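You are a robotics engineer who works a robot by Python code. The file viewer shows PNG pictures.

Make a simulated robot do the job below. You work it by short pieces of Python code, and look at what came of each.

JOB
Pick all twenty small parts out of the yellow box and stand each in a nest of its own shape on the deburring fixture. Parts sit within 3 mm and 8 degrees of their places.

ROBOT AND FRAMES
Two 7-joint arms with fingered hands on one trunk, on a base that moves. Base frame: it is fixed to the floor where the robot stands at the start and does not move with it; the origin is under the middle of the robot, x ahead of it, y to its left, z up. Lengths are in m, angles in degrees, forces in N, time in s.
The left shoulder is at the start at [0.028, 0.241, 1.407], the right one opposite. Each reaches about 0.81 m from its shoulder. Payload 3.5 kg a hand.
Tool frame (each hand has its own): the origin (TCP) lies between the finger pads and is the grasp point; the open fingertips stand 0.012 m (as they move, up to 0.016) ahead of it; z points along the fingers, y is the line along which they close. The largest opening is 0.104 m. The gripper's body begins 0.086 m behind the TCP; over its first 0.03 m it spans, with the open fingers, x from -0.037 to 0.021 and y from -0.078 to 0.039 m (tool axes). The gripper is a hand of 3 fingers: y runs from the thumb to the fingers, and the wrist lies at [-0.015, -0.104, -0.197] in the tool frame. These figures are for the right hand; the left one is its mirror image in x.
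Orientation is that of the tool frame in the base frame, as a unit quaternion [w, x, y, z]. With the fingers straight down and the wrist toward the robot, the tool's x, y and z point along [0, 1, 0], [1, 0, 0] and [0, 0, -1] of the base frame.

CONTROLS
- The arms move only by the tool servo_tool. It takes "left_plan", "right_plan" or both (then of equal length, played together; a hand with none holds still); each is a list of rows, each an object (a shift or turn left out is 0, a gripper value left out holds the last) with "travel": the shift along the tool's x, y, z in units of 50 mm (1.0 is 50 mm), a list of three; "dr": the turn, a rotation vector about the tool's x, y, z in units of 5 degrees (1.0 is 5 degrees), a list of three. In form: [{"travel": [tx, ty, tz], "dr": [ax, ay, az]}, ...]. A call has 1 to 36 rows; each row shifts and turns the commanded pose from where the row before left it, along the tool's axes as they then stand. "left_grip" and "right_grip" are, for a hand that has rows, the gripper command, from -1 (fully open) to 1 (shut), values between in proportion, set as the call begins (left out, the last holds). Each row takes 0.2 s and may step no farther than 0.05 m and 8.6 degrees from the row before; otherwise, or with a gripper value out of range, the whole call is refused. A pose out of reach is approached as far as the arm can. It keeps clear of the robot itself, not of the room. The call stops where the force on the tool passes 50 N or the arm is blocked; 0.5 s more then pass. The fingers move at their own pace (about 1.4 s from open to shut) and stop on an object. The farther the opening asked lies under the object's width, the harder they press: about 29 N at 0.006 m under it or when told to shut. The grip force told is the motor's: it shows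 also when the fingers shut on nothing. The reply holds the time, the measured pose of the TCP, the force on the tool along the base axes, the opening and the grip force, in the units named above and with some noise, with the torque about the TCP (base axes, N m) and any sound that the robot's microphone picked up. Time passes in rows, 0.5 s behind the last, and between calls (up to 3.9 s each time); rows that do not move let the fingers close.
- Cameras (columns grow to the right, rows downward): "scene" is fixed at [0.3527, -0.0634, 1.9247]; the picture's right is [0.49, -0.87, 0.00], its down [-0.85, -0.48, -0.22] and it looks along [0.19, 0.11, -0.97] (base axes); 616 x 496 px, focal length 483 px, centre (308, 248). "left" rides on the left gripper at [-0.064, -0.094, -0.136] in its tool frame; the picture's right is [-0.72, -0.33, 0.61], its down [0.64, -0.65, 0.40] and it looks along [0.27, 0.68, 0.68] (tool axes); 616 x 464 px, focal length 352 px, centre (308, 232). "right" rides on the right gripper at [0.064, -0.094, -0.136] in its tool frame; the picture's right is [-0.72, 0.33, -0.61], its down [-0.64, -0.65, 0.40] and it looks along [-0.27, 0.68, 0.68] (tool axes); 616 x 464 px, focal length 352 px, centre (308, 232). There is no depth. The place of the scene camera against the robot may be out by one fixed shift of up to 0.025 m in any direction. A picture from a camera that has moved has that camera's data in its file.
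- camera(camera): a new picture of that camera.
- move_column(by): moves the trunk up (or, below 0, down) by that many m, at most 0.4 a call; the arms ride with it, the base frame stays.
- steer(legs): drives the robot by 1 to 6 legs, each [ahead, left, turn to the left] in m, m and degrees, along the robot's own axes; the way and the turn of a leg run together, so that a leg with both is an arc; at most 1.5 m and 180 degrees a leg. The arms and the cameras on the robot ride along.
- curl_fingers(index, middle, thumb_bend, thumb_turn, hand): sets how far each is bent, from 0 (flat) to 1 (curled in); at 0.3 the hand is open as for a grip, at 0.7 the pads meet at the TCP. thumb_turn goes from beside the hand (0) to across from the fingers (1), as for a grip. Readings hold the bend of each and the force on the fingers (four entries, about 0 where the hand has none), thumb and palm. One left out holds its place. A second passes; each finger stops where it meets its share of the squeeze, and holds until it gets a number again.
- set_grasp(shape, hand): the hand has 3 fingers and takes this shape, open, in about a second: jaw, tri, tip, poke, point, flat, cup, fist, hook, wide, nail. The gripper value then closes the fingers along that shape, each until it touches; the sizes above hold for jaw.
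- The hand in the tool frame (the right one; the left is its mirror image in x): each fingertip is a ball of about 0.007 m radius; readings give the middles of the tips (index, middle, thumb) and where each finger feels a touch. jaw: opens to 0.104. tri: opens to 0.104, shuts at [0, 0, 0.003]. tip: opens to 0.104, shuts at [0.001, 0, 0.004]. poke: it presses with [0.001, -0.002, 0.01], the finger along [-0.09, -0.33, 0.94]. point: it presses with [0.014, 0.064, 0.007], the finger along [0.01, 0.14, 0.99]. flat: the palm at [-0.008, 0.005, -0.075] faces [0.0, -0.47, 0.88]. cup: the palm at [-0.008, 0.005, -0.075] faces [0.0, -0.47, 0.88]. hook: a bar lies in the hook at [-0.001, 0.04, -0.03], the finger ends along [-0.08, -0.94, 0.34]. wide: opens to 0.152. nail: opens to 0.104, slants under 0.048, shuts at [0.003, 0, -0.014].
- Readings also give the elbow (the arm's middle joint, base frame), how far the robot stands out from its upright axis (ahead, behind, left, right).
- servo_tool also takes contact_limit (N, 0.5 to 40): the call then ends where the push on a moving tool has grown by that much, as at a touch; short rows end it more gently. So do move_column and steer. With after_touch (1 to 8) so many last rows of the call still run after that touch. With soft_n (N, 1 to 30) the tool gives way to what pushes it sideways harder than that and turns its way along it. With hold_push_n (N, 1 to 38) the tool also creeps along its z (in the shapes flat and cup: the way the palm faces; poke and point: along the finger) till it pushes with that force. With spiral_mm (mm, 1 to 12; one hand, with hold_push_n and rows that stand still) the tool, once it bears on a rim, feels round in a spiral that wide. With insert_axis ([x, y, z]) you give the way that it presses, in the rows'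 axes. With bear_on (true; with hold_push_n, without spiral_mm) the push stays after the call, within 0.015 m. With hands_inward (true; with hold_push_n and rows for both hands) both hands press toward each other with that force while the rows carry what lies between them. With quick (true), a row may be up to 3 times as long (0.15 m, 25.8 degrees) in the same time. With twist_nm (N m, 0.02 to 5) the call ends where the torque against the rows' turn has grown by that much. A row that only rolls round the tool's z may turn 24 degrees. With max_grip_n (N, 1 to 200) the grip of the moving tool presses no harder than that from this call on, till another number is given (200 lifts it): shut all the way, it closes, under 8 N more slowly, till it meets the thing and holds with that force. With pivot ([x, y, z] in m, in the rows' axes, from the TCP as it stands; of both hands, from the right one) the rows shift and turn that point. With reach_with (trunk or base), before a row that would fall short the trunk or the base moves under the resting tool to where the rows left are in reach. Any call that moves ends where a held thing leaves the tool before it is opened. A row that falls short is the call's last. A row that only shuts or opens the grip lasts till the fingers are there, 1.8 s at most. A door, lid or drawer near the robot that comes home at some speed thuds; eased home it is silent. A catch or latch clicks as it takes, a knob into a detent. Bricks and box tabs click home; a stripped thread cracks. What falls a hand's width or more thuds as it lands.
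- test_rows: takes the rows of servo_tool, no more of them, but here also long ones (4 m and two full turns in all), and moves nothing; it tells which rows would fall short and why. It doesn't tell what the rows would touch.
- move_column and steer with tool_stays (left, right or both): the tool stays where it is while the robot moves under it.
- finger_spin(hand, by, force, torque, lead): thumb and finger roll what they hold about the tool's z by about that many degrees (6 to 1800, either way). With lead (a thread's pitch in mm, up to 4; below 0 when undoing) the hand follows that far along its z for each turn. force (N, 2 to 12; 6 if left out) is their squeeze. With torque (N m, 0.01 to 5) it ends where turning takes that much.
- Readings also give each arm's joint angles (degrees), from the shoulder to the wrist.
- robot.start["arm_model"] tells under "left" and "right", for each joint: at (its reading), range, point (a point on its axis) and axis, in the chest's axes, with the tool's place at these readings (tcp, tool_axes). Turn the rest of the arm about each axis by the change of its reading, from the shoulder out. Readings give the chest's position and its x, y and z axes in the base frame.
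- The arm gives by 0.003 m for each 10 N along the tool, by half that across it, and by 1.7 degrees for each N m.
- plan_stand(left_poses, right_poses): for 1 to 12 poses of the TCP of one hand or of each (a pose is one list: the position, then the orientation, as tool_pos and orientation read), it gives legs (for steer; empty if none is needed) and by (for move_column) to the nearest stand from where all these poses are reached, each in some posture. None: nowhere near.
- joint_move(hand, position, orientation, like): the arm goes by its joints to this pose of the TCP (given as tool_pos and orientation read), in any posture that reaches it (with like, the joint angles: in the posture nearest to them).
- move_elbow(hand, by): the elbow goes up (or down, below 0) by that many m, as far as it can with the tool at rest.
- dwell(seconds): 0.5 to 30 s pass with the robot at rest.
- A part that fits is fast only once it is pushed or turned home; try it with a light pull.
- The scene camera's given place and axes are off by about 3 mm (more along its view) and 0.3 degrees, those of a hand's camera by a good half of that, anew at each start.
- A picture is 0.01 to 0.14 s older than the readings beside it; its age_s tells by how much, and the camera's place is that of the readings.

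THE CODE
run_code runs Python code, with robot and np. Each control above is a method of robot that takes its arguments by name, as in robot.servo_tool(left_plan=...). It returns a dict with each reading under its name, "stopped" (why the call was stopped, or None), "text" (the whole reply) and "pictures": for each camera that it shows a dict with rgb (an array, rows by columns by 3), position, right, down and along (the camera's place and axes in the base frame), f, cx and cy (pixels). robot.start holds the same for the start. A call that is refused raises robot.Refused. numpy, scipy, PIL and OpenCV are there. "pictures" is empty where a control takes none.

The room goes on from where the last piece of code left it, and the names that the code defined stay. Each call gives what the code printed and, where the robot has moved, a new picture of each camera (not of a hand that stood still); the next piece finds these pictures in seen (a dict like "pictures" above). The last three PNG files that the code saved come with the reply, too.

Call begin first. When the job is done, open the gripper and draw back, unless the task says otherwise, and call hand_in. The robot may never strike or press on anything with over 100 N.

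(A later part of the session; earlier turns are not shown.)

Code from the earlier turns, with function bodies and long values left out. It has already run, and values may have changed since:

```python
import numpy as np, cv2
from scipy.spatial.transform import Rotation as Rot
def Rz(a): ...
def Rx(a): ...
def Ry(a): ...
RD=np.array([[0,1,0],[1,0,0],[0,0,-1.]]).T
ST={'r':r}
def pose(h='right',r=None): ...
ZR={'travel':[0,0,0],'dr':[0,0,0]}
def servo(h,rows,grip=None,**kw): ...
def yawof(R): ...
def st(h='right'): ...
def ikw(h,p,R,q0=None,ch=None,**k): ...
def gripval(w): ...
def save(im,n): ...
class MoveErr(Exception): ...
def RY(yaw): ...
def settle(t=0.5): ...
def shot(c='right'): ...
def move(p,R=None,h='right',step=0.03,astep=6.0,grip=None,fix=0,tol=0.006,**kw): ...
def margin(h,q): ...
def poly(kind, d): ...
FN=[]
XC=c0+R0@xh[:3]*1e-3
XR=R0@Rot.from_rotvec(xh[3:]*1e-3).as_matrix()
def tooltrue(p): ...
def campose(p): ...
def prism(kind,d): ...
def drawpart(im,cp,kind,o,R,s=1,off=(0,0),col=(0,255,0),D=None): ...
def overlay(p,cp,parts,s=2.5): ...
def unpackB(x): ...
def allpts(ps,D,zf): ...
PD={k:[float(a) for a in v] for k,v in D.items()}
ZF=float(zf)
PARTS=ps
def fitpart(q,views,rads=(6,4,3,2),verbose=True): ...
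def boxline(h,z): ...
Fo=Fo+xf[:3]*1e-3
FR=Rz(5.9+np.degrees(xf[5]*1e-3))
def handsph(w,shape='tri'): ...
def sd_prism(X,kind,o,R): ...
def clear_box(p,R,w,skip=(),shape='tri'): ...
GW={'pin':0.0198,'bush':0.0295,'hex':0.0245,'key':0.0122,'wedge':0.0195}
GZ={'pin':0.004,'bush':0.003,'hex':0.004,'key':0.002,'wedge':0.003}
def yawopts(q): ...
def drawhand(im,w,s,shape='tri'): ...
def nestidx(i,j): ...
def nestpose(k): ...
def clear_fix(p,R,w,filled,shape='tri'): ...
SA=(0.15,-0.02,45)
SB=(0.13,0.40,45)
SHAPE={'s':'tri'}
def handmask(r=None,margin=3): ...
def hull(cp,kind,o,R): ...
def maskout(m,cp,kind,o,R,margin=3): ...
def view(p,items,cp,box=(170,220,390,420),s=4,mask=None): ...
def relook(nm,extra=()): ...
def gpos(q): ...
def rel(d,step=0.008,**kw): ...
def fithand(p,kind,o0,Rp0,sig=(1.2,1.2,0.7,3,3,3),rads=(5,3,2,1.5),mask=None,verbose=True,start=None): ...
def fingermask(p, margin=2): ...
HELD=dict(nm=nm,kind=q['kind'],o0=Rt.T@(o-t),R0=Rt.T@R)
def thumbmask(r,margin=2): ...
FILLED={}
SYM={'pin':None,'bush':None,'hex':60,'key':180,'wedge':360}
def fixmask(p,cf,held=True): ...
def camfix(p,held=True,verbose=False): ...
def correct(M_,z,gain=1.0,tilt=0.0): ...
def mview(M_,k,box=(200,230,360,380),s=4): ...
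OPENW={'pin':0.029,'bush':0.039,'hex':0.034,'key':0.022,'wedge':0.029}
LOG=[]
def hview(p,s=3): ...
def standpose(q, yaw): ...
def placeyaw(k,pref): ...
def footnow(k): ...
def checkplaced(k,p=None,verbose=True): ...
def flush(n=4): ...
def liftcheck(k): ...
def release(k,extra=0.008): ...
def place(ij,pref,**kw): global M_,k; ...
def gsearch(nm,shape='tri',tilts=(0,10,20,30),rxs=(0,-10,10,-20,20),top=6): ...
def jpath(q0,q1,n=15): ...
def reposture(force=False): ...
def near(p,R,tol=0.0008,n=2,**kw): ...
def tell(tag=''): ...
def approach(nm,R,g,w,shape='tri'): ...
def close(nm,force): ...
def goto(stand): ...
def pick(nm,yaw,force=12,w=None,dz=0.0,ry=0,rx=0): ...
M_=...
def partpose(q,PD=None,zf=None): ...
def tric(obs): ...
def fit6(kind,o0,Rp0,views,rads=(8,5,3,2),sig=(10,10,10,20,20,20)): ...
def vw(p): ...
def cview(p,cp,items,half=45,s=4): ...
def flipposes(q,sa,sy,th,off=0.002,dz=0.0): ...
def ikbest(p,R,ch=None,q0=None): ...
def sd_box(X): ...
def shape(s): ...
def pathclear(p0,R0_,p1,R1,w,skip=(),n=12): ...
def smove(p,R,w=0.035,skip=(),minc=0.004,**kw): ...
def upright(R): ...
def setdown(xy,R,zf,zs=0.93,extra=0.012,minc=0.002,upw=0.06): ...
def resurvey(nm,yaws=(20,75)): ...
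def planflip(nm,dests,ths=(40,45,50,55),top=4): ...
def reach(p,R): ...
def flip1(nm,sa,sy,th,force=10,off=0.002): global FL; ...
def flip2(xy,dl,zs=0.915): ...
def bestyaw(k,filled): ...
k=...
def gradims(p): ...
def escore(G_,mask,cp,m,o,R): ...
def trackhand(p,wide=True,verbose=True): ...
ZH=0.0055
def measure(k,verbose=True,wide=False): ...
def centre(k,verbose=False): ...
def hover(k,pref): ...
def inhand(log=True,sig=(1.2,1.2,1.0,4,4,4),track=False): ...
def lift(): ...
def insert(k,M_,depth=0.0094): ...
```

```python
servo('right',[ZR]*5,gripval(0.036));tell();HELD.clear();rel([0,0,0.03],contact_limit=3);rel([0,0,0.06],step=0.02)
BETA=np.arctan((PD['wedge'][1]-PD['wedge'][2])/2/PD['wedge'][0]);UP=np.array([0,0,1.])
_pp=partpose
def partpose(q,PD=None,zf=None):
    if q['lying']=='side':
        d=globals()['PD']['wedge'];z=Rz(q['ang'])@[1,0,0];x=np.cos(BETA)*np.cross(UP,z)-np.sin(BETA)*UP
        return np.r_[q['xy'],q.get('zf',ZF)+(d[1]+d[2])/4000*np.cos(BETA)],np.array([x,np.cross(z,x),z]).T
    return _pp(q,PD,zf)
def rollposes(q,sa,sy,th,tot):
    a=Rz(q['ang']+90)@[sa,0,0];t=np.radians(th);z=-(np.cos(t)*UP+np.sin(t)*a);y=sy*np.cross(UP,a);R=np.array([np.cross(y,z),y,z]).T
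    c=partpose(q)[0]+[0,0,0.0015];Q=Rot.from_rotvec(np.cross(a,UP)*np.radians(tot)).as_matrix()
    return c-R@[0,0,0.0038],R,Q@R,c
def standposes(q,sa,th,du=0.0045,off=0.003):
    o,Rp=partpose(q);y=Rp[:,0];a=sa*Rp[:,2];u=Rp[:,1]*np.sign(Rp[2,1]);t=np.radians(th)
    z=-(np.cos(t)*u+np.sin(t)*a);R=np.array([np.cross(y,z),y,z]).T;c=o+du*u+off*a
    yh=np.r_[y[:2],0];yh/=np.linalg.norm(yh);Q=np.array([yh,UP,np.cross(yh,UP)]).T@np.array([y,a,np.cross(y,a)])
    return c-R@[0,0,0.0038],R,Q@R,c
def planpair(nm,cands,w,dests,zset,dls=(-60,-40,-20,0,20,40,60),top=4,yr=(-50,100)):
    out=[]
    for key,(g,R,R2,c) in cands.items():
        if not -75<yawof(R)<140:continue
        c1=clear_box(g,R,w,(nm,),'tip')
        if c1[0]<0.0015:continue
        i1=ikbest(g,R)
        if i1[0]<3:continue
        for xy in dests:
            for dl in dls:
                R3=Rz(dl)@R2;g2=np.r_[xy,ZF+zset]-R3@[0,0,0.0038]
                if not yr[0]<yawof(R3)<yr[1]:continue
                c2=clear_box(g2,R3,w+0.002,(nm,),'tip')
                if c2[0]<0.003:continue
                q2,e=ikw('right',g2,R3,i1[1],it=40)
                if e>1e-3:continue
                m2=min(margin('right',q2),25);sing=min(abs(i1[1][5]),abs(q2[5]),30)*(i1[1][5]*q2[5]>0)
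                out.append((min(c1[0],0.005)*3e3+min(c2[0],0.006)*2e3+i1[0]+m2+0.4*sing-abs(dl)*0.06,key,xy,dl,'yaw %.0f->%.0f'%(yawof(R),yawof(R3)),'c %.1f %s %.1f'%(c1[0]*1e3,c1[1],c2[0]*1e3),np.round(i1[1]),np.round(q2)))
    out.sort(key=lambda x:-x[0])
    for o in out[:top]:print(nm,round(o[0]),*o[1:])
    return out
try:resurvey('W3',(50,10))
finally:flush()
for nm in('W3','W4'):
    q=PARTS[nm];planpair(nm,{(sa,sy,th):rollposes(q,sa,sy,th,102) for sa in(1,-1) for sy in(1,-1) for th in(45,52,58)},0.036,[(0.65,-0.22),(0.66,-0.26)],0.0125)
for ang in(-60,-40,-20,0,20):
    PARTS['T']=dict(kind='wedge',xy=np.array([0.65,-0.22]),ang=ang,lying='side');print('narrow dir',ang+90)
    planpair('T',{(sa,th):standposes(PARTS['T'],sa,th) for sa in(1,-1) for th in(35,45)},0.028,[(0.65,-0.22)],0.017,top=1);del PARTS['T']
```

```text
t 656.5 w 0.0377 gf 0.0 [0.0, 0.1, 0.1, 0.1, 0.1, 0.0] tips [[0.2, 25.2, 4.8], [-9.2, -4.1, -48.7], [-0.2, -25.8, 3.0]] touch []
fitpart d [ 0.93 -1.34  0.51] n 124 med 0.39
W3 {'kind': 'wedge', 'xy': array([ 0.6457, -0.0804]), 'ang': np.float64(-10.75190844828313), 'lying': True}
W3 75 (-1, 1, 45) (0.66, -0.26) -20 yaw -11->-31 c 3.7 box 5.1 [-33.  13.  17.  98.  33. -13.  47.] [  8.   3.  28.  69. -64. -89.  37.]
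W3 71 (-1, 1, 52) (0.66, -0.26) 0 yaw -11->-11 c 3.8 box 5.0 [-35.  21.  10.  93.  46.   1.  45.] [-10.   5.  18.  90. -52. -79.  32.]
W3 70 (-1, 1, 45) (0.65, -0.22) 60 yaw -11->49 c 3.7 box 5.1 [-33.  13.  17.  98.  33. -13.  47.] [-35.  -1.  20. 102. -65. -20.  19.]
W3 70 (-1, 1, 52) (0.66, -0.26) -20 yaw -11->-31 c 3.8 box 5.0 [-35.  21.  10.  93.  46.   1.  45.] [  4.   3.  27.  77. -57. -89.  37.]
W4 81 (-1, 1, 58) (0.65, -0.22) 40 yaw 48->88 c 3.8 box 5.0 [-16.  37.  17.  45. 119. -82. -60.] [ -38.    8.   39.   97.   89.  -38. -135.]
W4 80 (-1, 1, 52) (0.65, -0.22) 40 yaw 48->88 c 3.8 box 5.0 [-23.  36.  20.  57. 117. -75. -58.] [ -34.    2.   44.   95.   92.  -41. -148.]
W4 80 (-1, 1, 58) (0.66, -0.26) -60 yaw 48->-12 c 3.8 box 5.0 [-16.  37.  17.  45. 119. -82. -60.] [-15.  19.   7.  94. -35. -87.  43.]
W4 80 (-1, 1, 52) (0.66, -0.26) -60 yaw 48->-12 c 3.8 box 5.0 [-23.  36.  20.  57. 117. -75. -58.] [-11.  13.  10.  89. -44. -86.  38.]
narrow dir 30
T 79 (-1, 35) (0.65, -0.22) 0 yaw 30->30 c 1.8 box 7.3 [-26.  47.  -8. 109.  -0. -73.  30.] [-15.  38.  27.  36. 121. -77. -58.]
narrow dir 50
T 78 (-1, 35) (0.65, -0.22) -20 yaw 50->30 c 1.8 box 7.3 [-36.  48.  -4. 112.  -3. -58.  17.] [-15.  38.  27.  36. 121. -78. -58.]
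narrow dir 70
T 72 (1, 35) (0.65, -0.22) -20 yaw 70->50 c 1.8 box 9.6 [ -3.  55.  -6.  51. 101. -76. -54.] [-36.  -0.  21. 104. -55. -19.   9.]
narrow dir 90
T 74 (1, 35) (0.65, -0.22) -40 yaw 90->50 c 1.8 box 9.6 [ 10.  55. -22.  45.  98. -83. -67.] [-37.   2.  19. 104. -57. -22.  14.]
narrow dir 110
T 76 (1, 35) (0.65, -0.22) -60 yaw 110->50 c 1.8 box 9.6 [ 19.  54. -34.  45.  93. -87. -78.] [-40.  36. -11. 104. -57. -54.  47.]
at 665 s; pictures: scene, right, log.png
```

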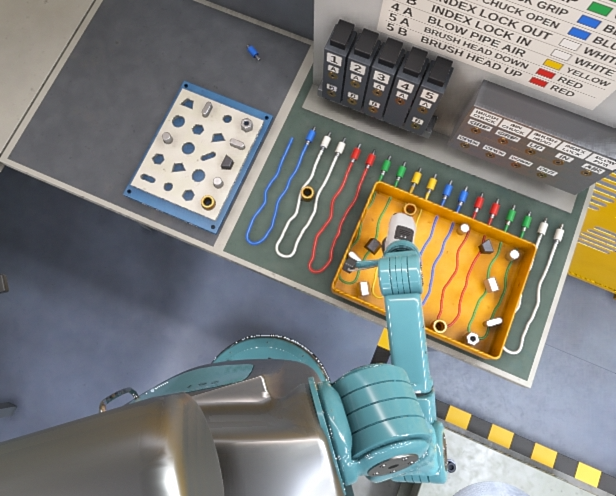

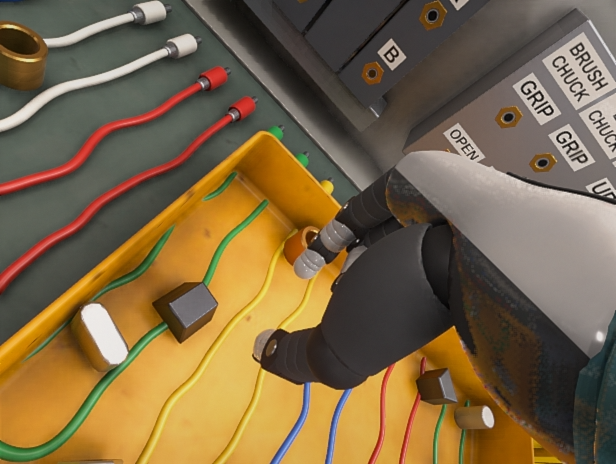

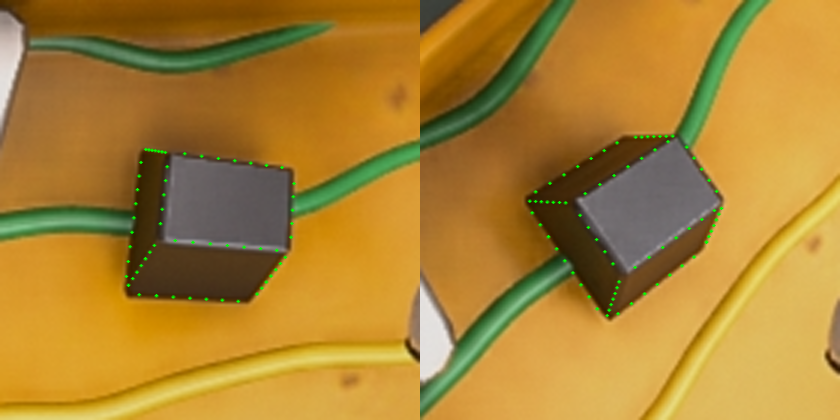

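```python
def grasp_at(nm,g,R,w,force,look=True,shp='tip'):
    q=PARTS[nm];kind=q['kind'];p0,R0_=pose()
    if p0[2]<0.95:move([p0[0],p0[1],0.96])
    shape(shp);c1=clear_box(g,R,w,(nm,),shp);print('grasp',nm,'yaw %.0f'%yawof(R),'clear %.1f'%(c1[0]*1e3),c1[1])
    if c1[0]<0.001:raise MoveErr('no room')
    hi=np.r_[g[:2],0.96];reach(hi,R);smove(hi,R,grip=gripval(w+0.0005));reach(g,R)
    smove(g+[0,0,0.03],R,w,skip=(nm,),minc=0.001);near(g+[0,0,0.03],R,n=3)
    r=rel([0,0,g[2]-pose()[0][2]+0.006],contact_limit=3)
    if r['stopped']:st();tell();raise MoveErr('touch on the way down')
    p,cp,m,q2,v=relook(nm);d=np.r_[(q2['xy']-q['xy'])*0.5,0]
    if np.linalg.norm(d)>0.002:raise MoveErr('not where mapped')
    PARTS[nm]=q=dict(q,xy=q['xy']+d[:2]);g=g+d;LOG.append(view(p,[(kind,*partpose(q))],cp,box=(215,235,355,375),s=3))
    near(g,R,tol=0.0007,n=4,contact_limit=3);print('err',np.round((pose()[0]-g)*1e3,1),'q',ST['r']['right_joint angles'])
    close(nm,force)
def lowest(R):
    d=PD[HELD['kind']];v=poly(HELD['kind'],d[:-1]);V=np.vstack([np.c_[v,np.full(len(v),s*d[-1]/2000)] for s in(1,-1)])
    return ((V@HELD['R'].T+HELD['o'])@R.T)[:,2].min()
def laydown(xy,R,short=4.0,zs=0.915,extra=0.010):
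    nm=HELD['nm'];w=ST['r']['right_width']+0.003
    smove(np.r_[xy,zs]-R@HELD['o'],R,w,step=0.02,astep=6);inhand(sig=(1.5,1.5,1.5,5,15,5))
    R=pose()[1];Rw=R@HELD['R'];n=[Rw@[np.sin(BETA),s*np.cos(BETA),0] for s in(1,-1)];n=min(n,key=lambda a:a[2])
    v=np.cross(n,-UP);a=np.degrees(np.arcsin(np.linalg.norm(v)));print('off flat by %.1f'%a)
    if a>25:raise MoveErr('part swung')
    R=Rot.from_rotvec(v/np.linalg.norm(v)*np.radians(max(a-short,0))).as_matrix()@R
    g=np.r_[xy-(R@HELD['o'])[:2],ZF-lowest(R)];c=clear_box(g,R,w+extra,(),'tip');print('lay clear %.1f'%(c[0]*1e3),c[1])
    if c[0]<0.0015:raise MoveErr('no room')
    reach(g,R);smove(g+[0,0,0.01],R,w,minc=0.002,step=0.012);settle()
    r=rel([0,0,g[2]-pose()[0][2]-0.002],step=0.002,contact_limit=2.5);p=shot();print('down to %.1f'%((pose()[0][2]-g[2])*1e3),'F',ST['r']['right_wrist_force'])
    if pose()[0][2]-g[2]>0.004:tell();raise MoveErr('touched early')
    t,Rt=tooltrue(p);o=t+Rt@HELD['o'];xw=Rt@HELD['R'][:,0]
    r=servo('right',[ZR]*5,gripval(ST['r']['right_width']+extra+0.002));tell('open')
    PARTS[nm]=dict(kind='wedge',xy=o[:2].copy(),ang=float(np.degrees(np.arctan2(xw[1],xw[0]))-90),lying='side');HELD.clear()
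    r=rel([0,0,0.03],contact_limit=3)
    if r['stopped']:raise MoveErr('touch on the way up')
    rel([0,0,0.06],step=0.02)
def up_to(z,check=True):
    r=rel([0,0,0.008],contact_limit=5);w0=ST['r']['right_width']
    if check:inhand(sig=(1.5,1.5,1.5,5,15,5))
    tell('lifted');HELD['q']=PARTS.pop(HELD['nm']);rel([0,0,z-pose()[0][2]],step=0.012)
try:
    g,R,R2,c=rollposes(PARTS['W3'],-1,1,54,105);grasp_at('W3',g,R,0.037,12);up_to(0.915)
    laydown(np.array([0.65,-0.22]),Rz(-10)@R2);resurvey('W3',(15,65))
finally:flush()
```

```text
grasp W3 yaw -11 clear 2.2 box
fitpart d [-0.48  1.91  1.59] n 31 med 0.32
err [ 0.4  0.1 -0.1] q [-34.9, 24.8, 5.8, 91.0, 54.6, 5.8, 41.5]
grip t 677.1 w 0.0258 gf 10.8 [9.9, 0.0, 0.0, 0.1, 10.0, 0.1] tips [[0.4, 18.3, 2.8], [-8.5, -3.3, -59.5], [-0.6, -20.3, 3.1]] touch [[0.3, 13.2, 2.1], None, [0.2, -14.8, 2.7]]
inhand d [ 0.8 -0.2  0.1  1.4  1.3 -1.1] o [-0.5 -0.6  5.1] n 36 med 0.18
lifted t 678.5 w 0.0255 gf 12.1 [9.8, 0.1, 0.0, 0.1, 9.8, 0.0] tips [[0.4, 18.3, 2.8], [-8.5, -3.3, -59.5], [-0.6, -20.3, 3.1]] touch [[0.1, 12.3, 3.3], None, [0.4, -14.4, 2.2]]
inhand d [-0.  -0.2  0.1 -0.1 -6.9 -3.2] o [-1.3 -0.6  5. ] n 19 med 0.19
off flat by 3.9
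lay clear -21.5 box
Traceback (most recent call last):
  File "code69", line 43, in <module>
    laydown(np.array([0.65,-0.22]),Rz(-10)@R2);resurvey('W3',(15,65))
    ~~~~~~~^^^^^^^^^^^^^^^^^^^^^^^^^^^^^^^^^^^
  File "code69", line 27, in laydown
    if c[0]<0.0015:raise MoveErr('no room')
                   ^^^^^^^^^^^^^^^^^^^^^^^^
MoveErr: no room
at 685 s; pictures: scene, right, log.png
```

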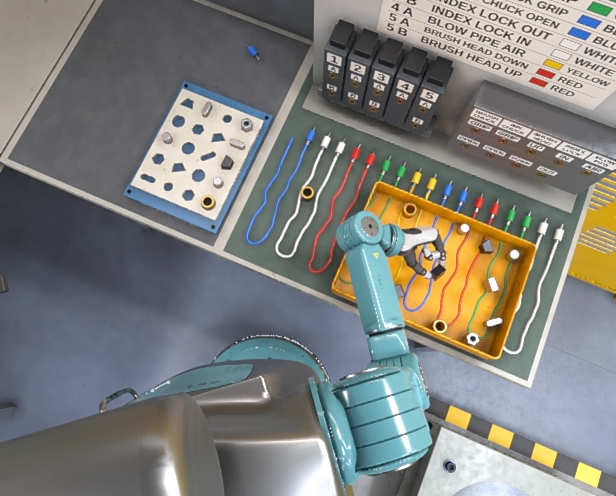

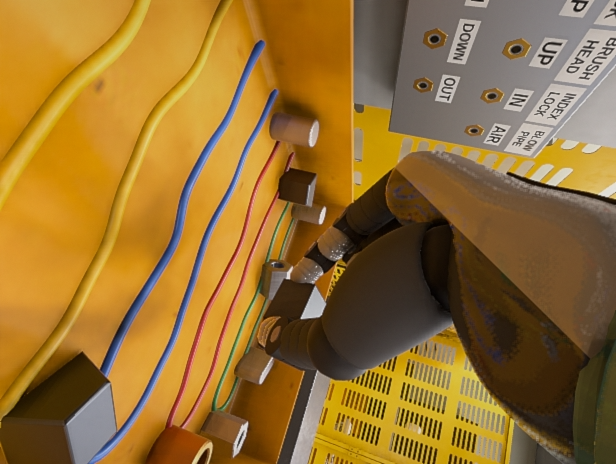

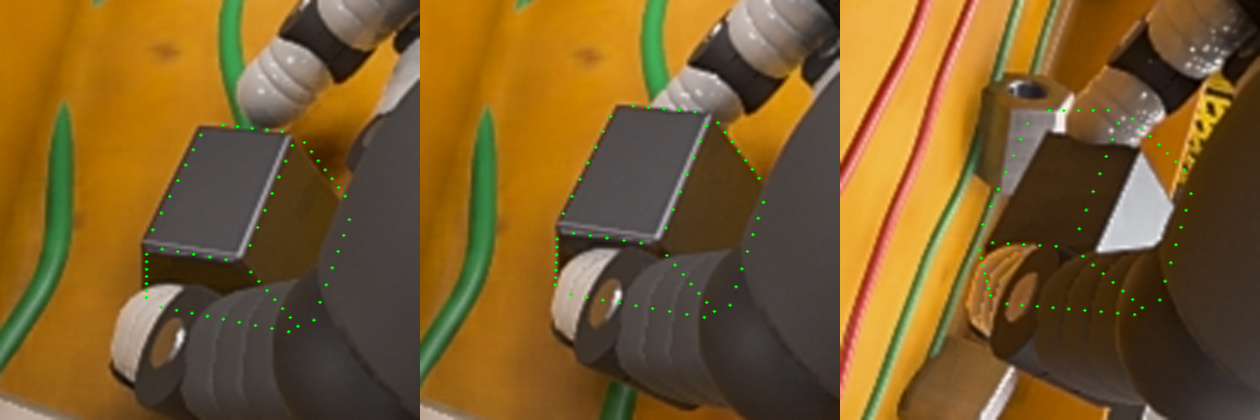

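```python
p=shot();tell();st()
def gridfit(p,o0,R0_,n=2500,sp=(5,3,5),sr=(25,60,25),top=12):
    kind=HELD['kind'];m=prism(kind,PD[kind]);G_=gradims(p);mask=thumbmask(p['r']);cp=(XC,XR);rg=np.random.default_rng(1);C=[]
    for i in range(n):
        o=o0+rg.uniform(-1,1,3)*sp*1e-3;R=Rot.from_rotvec(np.radians(rg.uniform(-1,1,3)*sr)).as_matrix()@R0_;C.append((escore(G_,mask,cp,m,o,R),o,R))
    C.sort(key=lambda c:-c[0]);F=[]
    for s_,o,R in C[:top]:
        o2,R2_=fithand(p,kind,o,R,sig=(2,2,2,12,12,12),rads=(5,4,3,2),mask=mask,verbose=False);F.append((escore(G_,mask,cp,m,o2,R2_),o2,R2_))
    F.sort(key=lambda c:-c[0]);return F
F=gridfit(p,HELD['o0']+[0,0,0.003],HELD['R0'],n=8000,top=25)
for s_,o,R in F[:4]:print('%.1f'%s_,np.round(o*1e3,1),np.round(np.degrees(Rot.from_matrix(R@HELD['R0'].T).as_rotvec()),1))
a=np.clip((p['rgb']/255.)**0.6*255,0,255).astype(np.uint8)
save(np.hstack([view(dict(rgb=a),[],(XC,XR),box=(235,245,355,365),s=7),view(dict(rgb=a),[('wedge',*F[0][1:])],(XC,XR),box=(235,245,355,365),s=7)]),'a.png')
```

```text
t 685.0 w 0.0249 gf 11.9 [10.2, 0.0, 0.1, 0.0, 10.1, 0.1] tips [[0.4, 18.3, 2.8], [-8.4, -1.9, -59.4], [1.2, -20.5, 2.8]] touch [[-0.4, 14.3, 3.0], None, [1.0, -13.6, 3.2]]
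right t 685.0 p [ 0.6514 -0.216   0.9176] yaw -20.8 z [-0.2764 -0.7296 -0.6255] F [0.8, -0.7, -0.6] w 0.0249 gf 11.9 q [-4.5, 14.5, 4.4, 94.1, -43.5, -105.6, 36.5] base [0.1444, -0.0206, 45.3]
12.4 [-4.4 -3.5  7.4] [4.1 5.4 3.5]
12.4 [-4.2 -3.8  7. ] [4.6 5.2 3.9]
12.2 [-5.7 -0.9 11. ] [-2.7  7.7  0.3]
12.2 [-5.6 -1.  10.8] [-0.9  7.4  1.2]
at 685 s; pictures: scene, a.png
```

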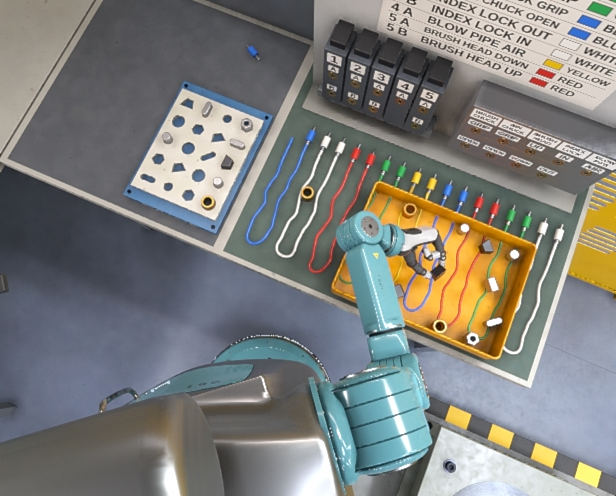

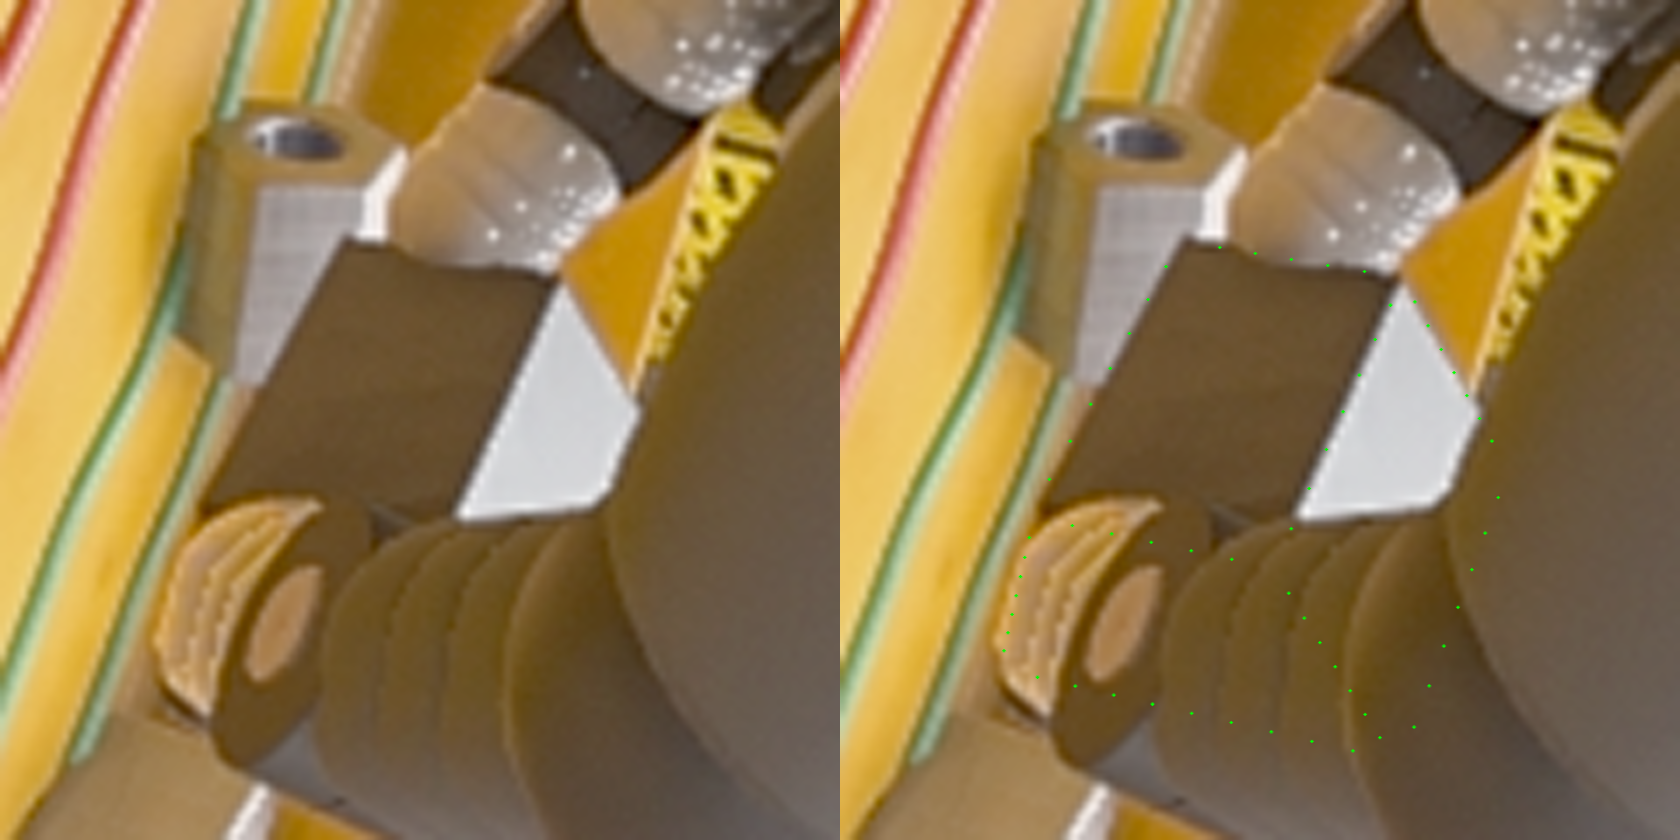

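```python
HELD['o'],HELD['R']=F[2][1:];HELD['o0'],HELD['R0']=HELD['o'],HELD['R']
def layplan(R,short=5.0):
    Rw=R@HELD['R'];n=min([Rw@[np.sin(BETA),s*np.cos(BETA),0] for s in(1,-1)],key=lambda a:a[2])
    v=np.cross(n,-UP);a=np.degrees(np.arcsin(np.linalg.norm(v)));print('off flat by %.1f'%a)
    R=Rot.from_rotvec(v/np.linalg.norm(v)*np.radians(max(a-short,0))).as_matrix()@R;out=[]
    for xy in [(x,y) for x in(0.64,0.66,0.68) for y in(-0.2,-0.23,-0.26,-0.28)]:
        for dl in(0,10,20,30,-10):
            R3=Rz(dl)@R;g=np.r_[np.array(xy)-(R3@HELD['o'])[:2],ZF-lowest(R3)]
            c=clear_box(g+[0,0,0.008],R3,0.037,(),'tip')
            if c[0]<0.006:continue
            q2,e=ikw('right',g,R3,it=30)
            if e<1e-3:out.append((min(c[0],0.009)*3e3+min(margin('right',q2),20)-abs(dl)*0.2-abs(xy[1]+0.22)*50,xy,dl,g,R3,c,clear_box(g,R3,0.037,(),'tip'),q2))
    out.sort(key=lambda x:-x[0])
    for o in out[:4]:print(round(o[0],1),o[1],o[2],o[3],'yaw %.0f'%yawof(o[4]),o[5],o[6],np.round(o[7]))
    return out[0]
L=layplan(pose()[1])
def layfinish(g,R,extra=0.010,zmin=0.0):
    nm=HELD['nm'];w=0.03
    reach(g,R);smove(np.r_[g[:2],max(pose()[0][2]-0.02,g[2]+0.01)],R,w,minc=0.003,step=0.008,astep=3);smove(g+[0,0,0.008],R,w,minc=0.003,step=0.006);settle()
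    r=rel([0,0,g[2]-pose()[0][2]-0.001+zmin],step=0.002,contact_limit=2.5);p=shot();print('down to %.1f'%((pose()[0][2]-g[2])*1e3),'F',ST['r']['right_wrist_force']);tell();LOG.append(hview(p))
    t,Rt=tooltrue(p);o=t+Rt@HELD['o'];xw=Rt@HELD['R'][:,0]
    r=servo('right',[ZR]*5,gripval(ST['r']['right_width']+extra+0.002));tell('open')
    PARTS[nm]=dict(kind='wedge',xy=o[:2].copy(),ang=float(np.degrees(np.arctan2(xw[1],xw[0]))-90),lying='side');HELD.clear()
    r=rel([0,0,0.03],contact_limit=3)
    if r['stopped']:raise MoveErr('touch on the way up')
    rel([0,0,0.06],step=0.02)
try:
    layfinish(L[3],L[4],zmin=0.001);resurvey('W3',(15,65))
finally:flush()
```

```text
off flat by 11.8
44.0 (0.66, -0.28) 0 [ 0.6653 -0.2688  0.8663] yaw -21 (np.float64(0.010482654010728891), 'K1') (np.float64(0.004317915538885037), 'box') [ -0.   7.  20.  75. -57. -87.  34.]
44.0 (0.68, -0.28) 0 [ 0.6853 -0.2688  0.8663] yaw -21 (np.float64(0.012317915538885043), 'box') (np.float64(0.004317915538885037), 'box') [  3.  10.  18.  71. -55. -87.  35.]
42.0 (0.64, -0.28) -10 [ 0.6471 -0.2699  0.8663] yaw -31 (np.float64(0.012317915538885043), 'box') (np.float64(0.004317915538885037), 'box') [  6.   1.  30.  72. -65. -88.  34.]
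42.0 (0.66, -0.28) -10 [ 0.6671 -0.2699  0.8663] yaw -31 (np.float64(0.012317915538885043), 'box') (np.float64(0.004317915538885037), 'box') [  9.   4.  29.  67. -64. -88.  35.]
down to -0.9 F [-0.2, 0.4, -0.3]
 t 691.1 w 0.0246 gf 11.9 [10.3, 0.0, 0.1, 0.0, 10.4, 0.1] tips [[0.4, 18.3, 2.8], [-8.4, -1.9, -59.4], [0.0, -20.6, 2.9]] touch [[-0.1, 13.6, 2.8], None, [-0.5, -13.9, 2.9]]
open t 693.1 w 0.0373 gf 0.0 [0.0, 0.0, 0.0, 0.0, 0.0, 0.0] tips [[0.7, 25.0, 4.6], [-9.5, -2.9, -48.3], [0.1, -25.3, 2.6]] touch []
fitpart d [ 0.99  1.3  -4.07] n 114 med 0.32
W3 {'kind': 'wedge', 'xy': array([ 0.66  , -0.2778]), 'ang': np.float64(-22.904791005213458), 'lying': 'side'}
at 702 s; pictures: scene, right, log.png
```

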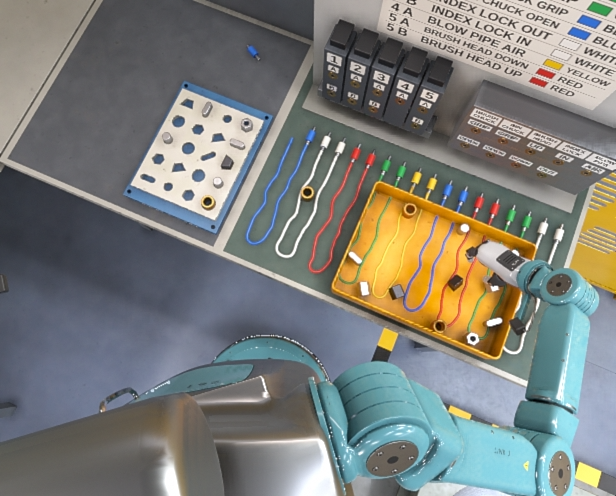

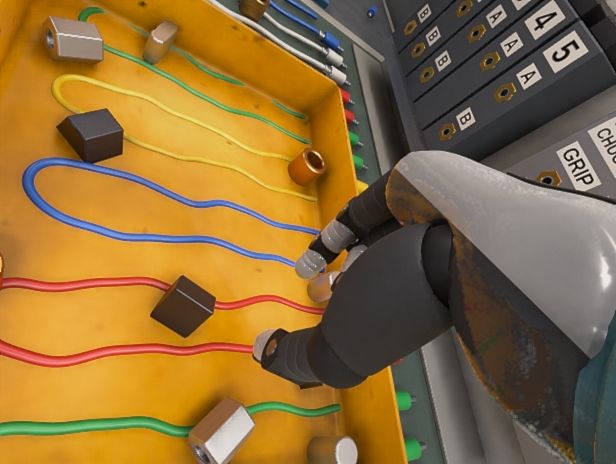

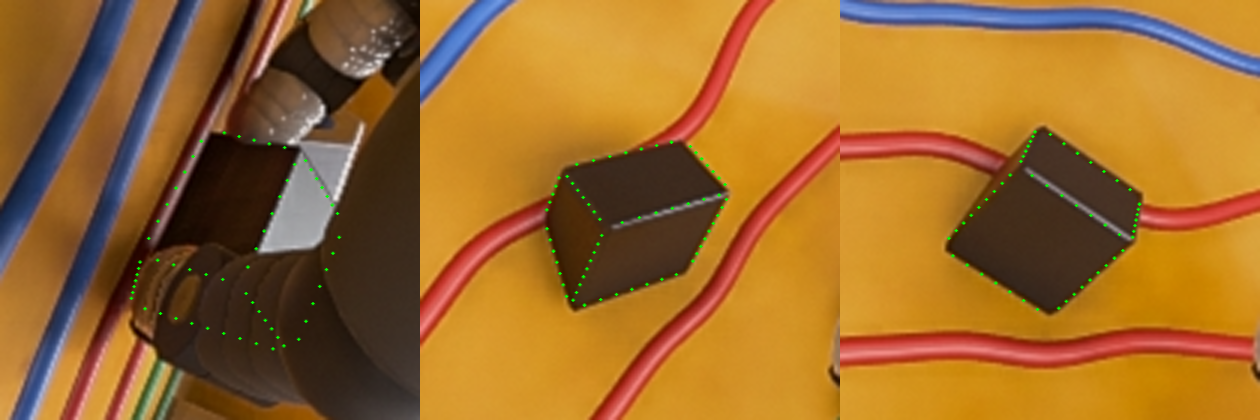

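```python
def standposes(q,sa,th,du=0.0045,off=0.002,relax=3.5):
    o,Rp=partpose(q);y0=Rp[:,0];a=sa*Rp[:,2];u0=Rp[:,1]*np.sign(Rp[2,1]);t=np.radians(th);e=np.radians(relax)
    y=np.cos(e)*y0+np.sin(e)*u0;u=np.cos(e)*u0-np.sin(e)*y0
    z=-(np.cos(t)*u+np.sin(t)*a);R=np.array([np.cross(y,z),y,z]).T;c=o+du*u0+off*a-0.0008*y
    yh=np.r_[y[:2],0];yh/=np.linalg.norm(yh);Q=np.array([yh,UP,np.cross(yh,UP)]).T@np.array([y,a,np.cross(y,a)])
    return c-R@[0,0,0.0038],R,Q@R,c
q=PARTS['W3']
o=planpair('W3',{(sa,th):standposes(q,sa,th) for sa in(1,-1) for th in(35,40,45)},0.028,[(0.65,-0.22),(0.66,-0.26)],0.016,top=6)
```

```text
W3 81 (-1, 35) (0.65, -0.22) -40 yaw 67->27 c 3.2 box 6.7 [-41.  17.  32. 107.  32. -39. -62.] [-15.  33.  39.  40. 110. -78. -54.]
W3 80 (-1, 35) (0.65, -0.22) -60 yaw 67->7 c 3.2 box 8.6 [-41.  17.  32. 107.  32. -39. -62.] [-24.  18.  49.  63. 107. -62. -41.]
W3 75 (1, 35) (0.65, -0.22) -20 yaw 67->47 c 3.2 box 8.6 [  1.  55.  -6.  31. 106. -82. -70.] [-34.  -2.  22. 104. -55. -21.   9.]
W3 72 (1, 35) (0.65, -0.22) 0 yaw 67->67 c 3.2 box 8.6 [  1.  55.  -6.  31. 106. -82. -70.] [-41.   5.  24. 101.   0.  -1. -45.]
W3 71 (1, 35) (0.66, -0.26) -20 yaw 67->47 c 3.2 box 8.6 [  1.  55.  -6.  31. 106. -82. -70.] [-34.  -3.  30. 102. -43. -14.  -3.]
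W3 70 (1, 35) (0.66, -0.26) 20 yaw 67->87 c 3.2 box 8.6 [  1.  55.  -6.  31. 106. -82. -70.] [ -26.   -3.   58.   89.   92.  -54. -160.]
at 702 s; pictures: none, as the robot has not moved
```

```python
def retrack(sp=(7,0.8,7),sr=(10,22,10),log=True):
    p=shot();kind=HELD['kind'];m=prism(kind,PD[kind]);G_=gradims(p);mask=thumbmask(p['r'])
    o,R=fithand(p,kind,HELD['o'],HELD['R'],sig=(1.5,0.8,1.5,5,10,5),mask=mask,verbose=False);s0=escore(G_,mask,(XC,XR),m,o,R)
    rg=np.random.default_rng(2);C=[]
    for i in range(3000):
        o1=HELD['o']+rg.uniform(-1,1,3)*sp*1e-3;R1=Rot.from_rotvec(np.radians(rg.uniform(-1,1,3)*sr)).as_matrix()@HELD['R'];C.append((escore(G_,mask,(XC,XR),m,o1,R1),o1,R1))
    C.sort(key=lambda c:-c[0]);F=[(s0+0.7,o,R)]
    for s_,o1,R1 in C[:10]:
        o2,R2_=fithand(p,kind,np.array([o1[0],HELD['o'][1],o1[2]]),R1,sig=(3,0.7,3,6,12,6),rads=(4,3,2),mask=mask,verbose=False,start=(o1,R1));F.append((escore(G_,mask,(XC,XR),m,o2,R2_),o2,R2_))
    s_,o,R=max(F,key=lambda c:c[0])
    print('retrack score %.1f'%s_,'moved',np.round((o-HELD['o'])*1e3,1),np.round(np.degrees(Rot.from_matrix(R@HELD['R'].T).as_rotvec()),1),'w',p['r']['right_width'],p['r']['right_finger forces'])
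    HELD['o'],HELD['R'],HELD['score']=o,R,s_
    if log:LOG.append(hview(p))
def setdown(xy,R,zf,zs=0.91,extra=0.012,minc=0.002,upw=0.06,astep=4,skipmove=False):
    kind=HELD['kind'];nm=HELD['nm'];h=PD[kind][-1]/1000;w=ST['r']['right_width']+0.003
    if not skipmove:
        smove(np.r_[xy,zs]-R@HELD['o'],R,w,step=0.012,astep=astep,minc=minc);retrack()
    R,a=upright(pose()[1]);print('lean to take out %.1f'%a)
    if a>30:raise MoveErr('part swung')
    if a<3:R=pose()[1]
    g=np.r_[xy-(R@HELD['o'])[:2],zf-lowest(R)]
    c=clear_box(g,R,w+extra,(),SHAPE['s']);print('set clear %.1f'%(c[0]*1e3),c[1])
    if c[0]<minc:raise MoveErr('no room')
    smove(g+[0,0,0.009],R,w,minc=minc,step=0.008,astep=3)
    r=rel([0,0,g[2]-pose()[0][2]-0.0025],step=0.002,contact_limit=2.5);p=shot();print('down to %.1f'%((pose()[0][2]-g[2])*1e3),'F',ST['r']['right_wrist_force'])
    if pose()[0][2]-g[2]>0.004:tell();raise MoveErr('touched early')
    t,Rt=tooltrue(p);o=t+Rt@HELD['o'];Rp=Rt@HELD['R']
    r=servo('right',[ZR]*5,gripval(ST['r']['right_width']+extra+0.002));tell('open')
    if max(r['right_finger forces'])>0.8:raise MoveErr('fingers still touch')
    PARTS[nm]=dict(kind=kind,xy=o[:2].copy(),ang=float(np.degrees(np.arctan2(Rp[1,0],Rp[0,0]))),lying=False,zf=zf);HELD.clear()
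    r=rel([0,0,0.03],contact_limit=3)
    if r['stopped']:raise MoveErr('touch on the way up')
    rel([0,0,upw],step=0.02)
def up_to(z,check=True):
    r=rel([0,0,0.006],step=0.003)
    if check:retrack()
    HELD['q']=PARTS.pop(HELD['nm']);rel([0,0,z-pose()[0][2]],step=0.006)
def close(nm,force):
    q=PARTS[nm];r=servo('right',[ZR]*7,1.0,max_grip_n=force)
    for i in range(3):
        if ST['r']['right_finger_force']>0.85*force:break
        servo('right',[ZR]*3)
    p=shot();tell('grip')
    t,Rt=tooltrue(p);o,Rp=partpose(q);HELD.clear();HELD.update(nm=nm,kind=q['kind'],o0=Rt.T@(o-t),R0=Rt.T@Rp);HELD['o'],HELD['R']=HELD['o0'],HELD['R0']
    if max(ST['r']['right_finger forces'])<2:raise MoveErr('no grip')
try:
    g,R,R2,c=standposes(PARTS['W3'],-1,35);grasp_at('W3',g,R,0.028,15);up_to(0.90)
    setdown(np.array([0.65,-0.22]),Rz(-50)@R2,ZF,zs=0.90);resurvey('W3',(15,65))
finally:flush()
```

```text
grasp W3 yaw 67 clear 3.2 box
fitpart d [ 1.2  -0.15 -1.61] n 44 med 0.34
err [0.4 0.7 0.3] q [-42.9, 20.3, 29.5, 106.7, 29.2, -36.6, -54.9]
grip t 719.8 w 0.0144 gf 6.9 [6.3, 0.0, 0.0, 0.0, 6.4, 0.0] tips [[0.6, 15.2, 4.2], [-7.8, -2.7, -59.0], [-0.5, -15.3, 3.3]] touch [[-0.1, 10.1, 3.4], None, [-0.2, -10.7, 2.8]]
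retrack score 10.6 moved [-0.  -0.4  0.4] [-0.7  5.1  2. ] w 0.0153 [12.9, 0.0, 0.1, 0.0, 12.5, 0.1]
retrack score 12.7 moved [-1.2 -0.5 -0.4] [ 1.4 -6.9 -3.7] w 0.0143 [13.7, 0.0, 0.0, 0.1, 13.8, 0.0]
lean to take out 2.3
set clear 9.2 box
STOPPED: stopped in row 7 (right hand): the force on the tool changed by as much as was asked; the commanded pose now lies on the row's line, as far along as the tool got
down to -0.2 F [0.3, -0.1, 0.1]
open t 734.8 w 0.0261 gf 0.0 [0.0, 0.1, 0.0, 0.0, 0.0, 0.0] tips [[-0.3, 21.1, 4.8], [-8.4, -4.3, -47.6], [-0.2, -22.7, 2.7]] touch []
fitpart d [-1.39 -1.46 -3.42] n 102 med 0.33
W3 {'kind': 'wedge', 'xy': array([ 0.6499, -0.222 ]), 'ang': np.float64(18.534547036807705), 'lying': False, 'zf': 0.8520915086519425}
at 743 s; pictures: scene, right, log.png
```

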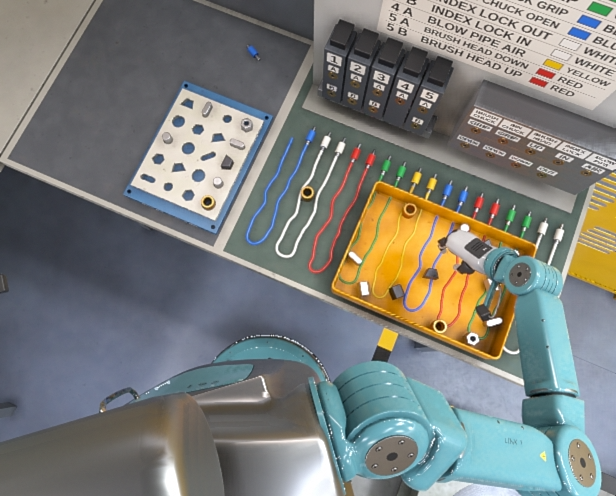

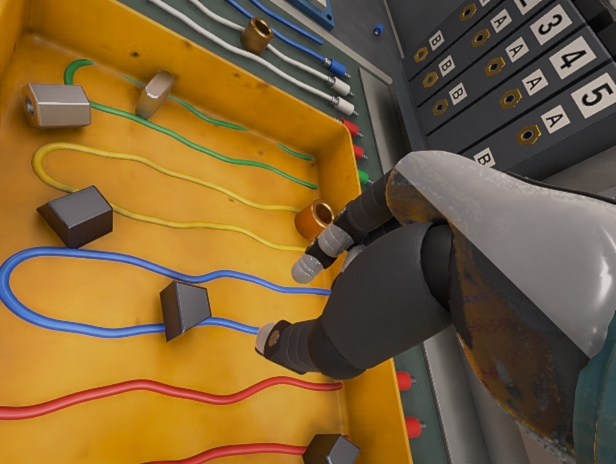

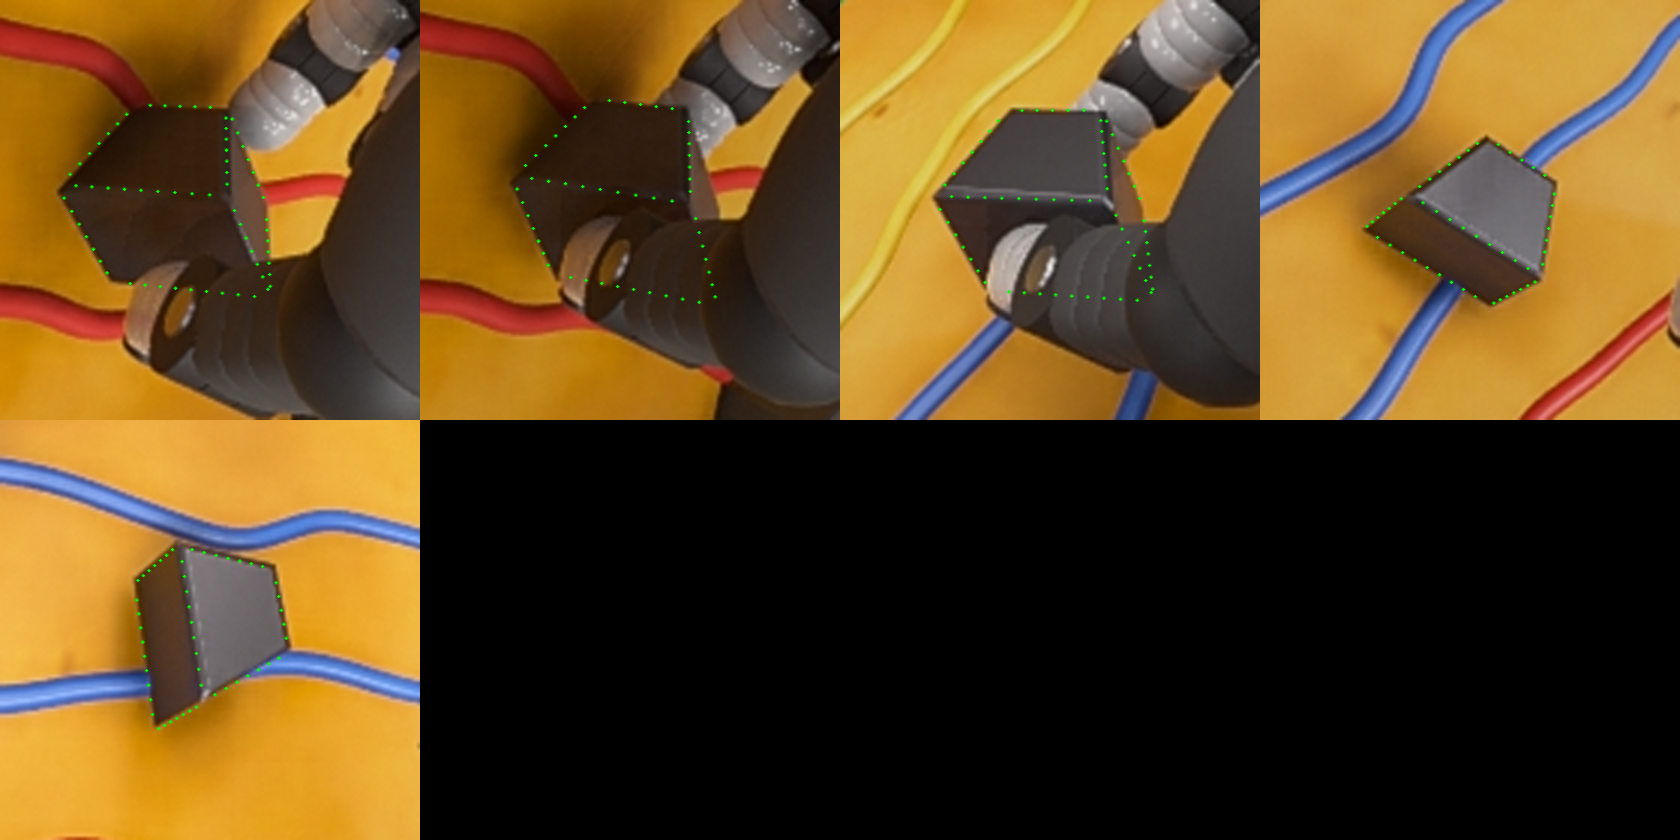

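```python
GZ.update(pin=0.006,bush=0.0048,hex=0.006,key=0.003,wedge=0.0048)
def gpos(q):return np.r_[q['xy'],q.get('zf',ZF)+PD[q['kind']][-1]/1000-GZ[q['kind']]]
def lift():
    rel([0,0,0.008],step=0.003)
    r=rel([0,0,0.025],contact_limit=5)
    if r['stopped']:st();tell();raise MoveErr('touch on the way up')
    rel([0,0,0.958-pose()[0][2]],step=0.008);inhand(track=True);HELD['q']=PARTS.pop(HELD['nm'])
def pick(nm,yaw,force=13,w=None,dz=0.0,ry=0,rx=0,shp='tri',stand=True):
    if stand:goto(SA)
    q=PARTS[nm];kind=q['kind'];R=RY(yaw)@Ry(ry)@Rx(rx)
    p0,_=pose()
    if p0[2]<0.945:move([p0[0],p0[1],0.955])
    shape(shp)
    c=gpos(q)+[0,0,dz-0.0038-(0.5*0.009*abs(np.sin(np.radians(ry))) if shp=='tri' else 0)];g=c-R@[0,0,0.0038]
    approach(nm,R,g,w or OPENW[kind],shp);close(nm,force);lift()
def insert(k,M_,depth=0.0094):
    kind=HELD['kind'];H=handsph(GW[kind],SHAPE['s']);lowz=((H[:,:3]@M_['Rt'].T)[:,2]-H[:,3]).min()-0.001   # lowest point of the fingers under the TCP
    zt=max(-depth,0.0028+0.0019-lowz-(M_['t'][2]-M_['foot'][2]))
    e=M_['e'];tries=0;pat=[(0,0),(1,0),(-1,0),(0,1),(0,-1),(1,1),(-1,-1),(1,-1),(-1,1)]
    if zt>-0.003:raise MoveErr('gripped too deep %.1f'%(zt*1e3))
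    while True:
        r=rel([0,0,max(zt,-0.003 if e[2]>-0.001 else zt)-e[2]],step=0.0015,contact_limit=2.8);e,F,M2=footnow(k)
        if e[2]<zt+0.0012 or (r['stopped'] and e[2]<min(zt+0.0025,-0.004)):break
        if r['stopped'] or F[2]>1.5:
            tries+=1
            if tries>len(pat):LOG.append(mview(M2,k,box=(215,235,355,375),s=3));raise MoveErr('met the rim')
            if e[2]>-0.002:
                rel([0,0,0.003-e[2]+0.002]);Mx=measure(k);Mx['e']=Mx['e']-np.r_[np.array(pat[tries-1])*0.0007,0];correct(Mx,0.0035);e,F,M2=footnow(k)
            else:
                d=np.r_[F[:2],0];rel(0.0004*d/max(np.linalg.norm(d),0.5)+[0,0,0.0005]);e,F,M2=footnow(k)
    LOG.append(mview(M2,k,box=(215,235,355,375),s=3))
def place(ij,pref,extra=0.009,**kw):
    global k,M_
    k=nestidx(*ij);M_=hover(k,pref)
    if np.linalg.norm(M_['e'][:2])>0.0009 or abs(M_['dy'])>2.5:raise MoveErr('not centred')
    insert(k,M_,**kw);release(k,extra)
try:
    pick('W3',PARTS['W3']['ang'],force=15,shp='tip');place((0,0),6)
finally:flush()
```

```text
approach W3 yaw 19 clear 11.9 box
fitpart d [-0.19  0.33  1.1 ] n 35 med 0.26
at grasp, err mm [0.  0.7 0.2] open 0.0277
grip t 755.1 w 0.0147 gf 14.6 [13.9, 0.1, 0.1, 0.0, 13.7, 0.1] tips [[0.5, 14.4, 4.4], [-8.8, -1.5, -58.3], [0.1, -14.9, 3.0]] touch [[1.1, 9.9, 4.2], None, [0.4, -9.7, 3.1]]
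track score 12.3 o [0.4 0.5 8.9] rot since pick [ 0.2 -0.4 -0.4] w 0.0138 [13.7, 0.0, 0.0, 0.0, 13.6, 0.0]
place (0, 0) yaw 5.5 clear 37.3 (0, 1)
foot mm [-0.7  1.  46.7] yaw -0.9 tilt [ 1.1 -0.9] | cam corr [ 0.2 -0.1  0.5] o [0.6 0.5 9. ] score 12.3 [13.7, 0.0, 0.1, 0.1, 13.7, 0.0]
foot mm [ 1.6 -0.1 28.3] yaw 0.5 tilt [-0.5 -0.6] | cam corr [ 0.4 -0.6  0.7] o [0.1 0.6 9.1] score 12.0 [14.6, 0.1, 0.0, 0.0, 14.5, 0.0]
centred after 0 [ 0.12 -0.34  5.22] yaw -0.2 tilt [ 0.6 -0.3] o [0.1 0.3 9. ] score 12.1 [14.6, 0.1, 0.1, 0.0, 14.6, 0.0]
  foot [ 0.2 -0.  -2.7] F [-0.1 -0.2 -1.3] [14.6, 0.0, 0.0, 0.0, 14.6, 0.0]
  foot [ 0.3 -0.2 -6.2] F [-0.2 -0.  -1.3] [14.6, 0.1, 0.0, 0.0, 14.7, 0.0]
  open 0.0243 [0.0, 0.0, 0.0, 0.1, 0.0, 0.0] None
placed (0, 0) wedge offset mm,deg [-0.  -0.5 -0.3 -0.3] n 28 med 0.20
at 786 s; pictures: scene, right, left, log.png
```

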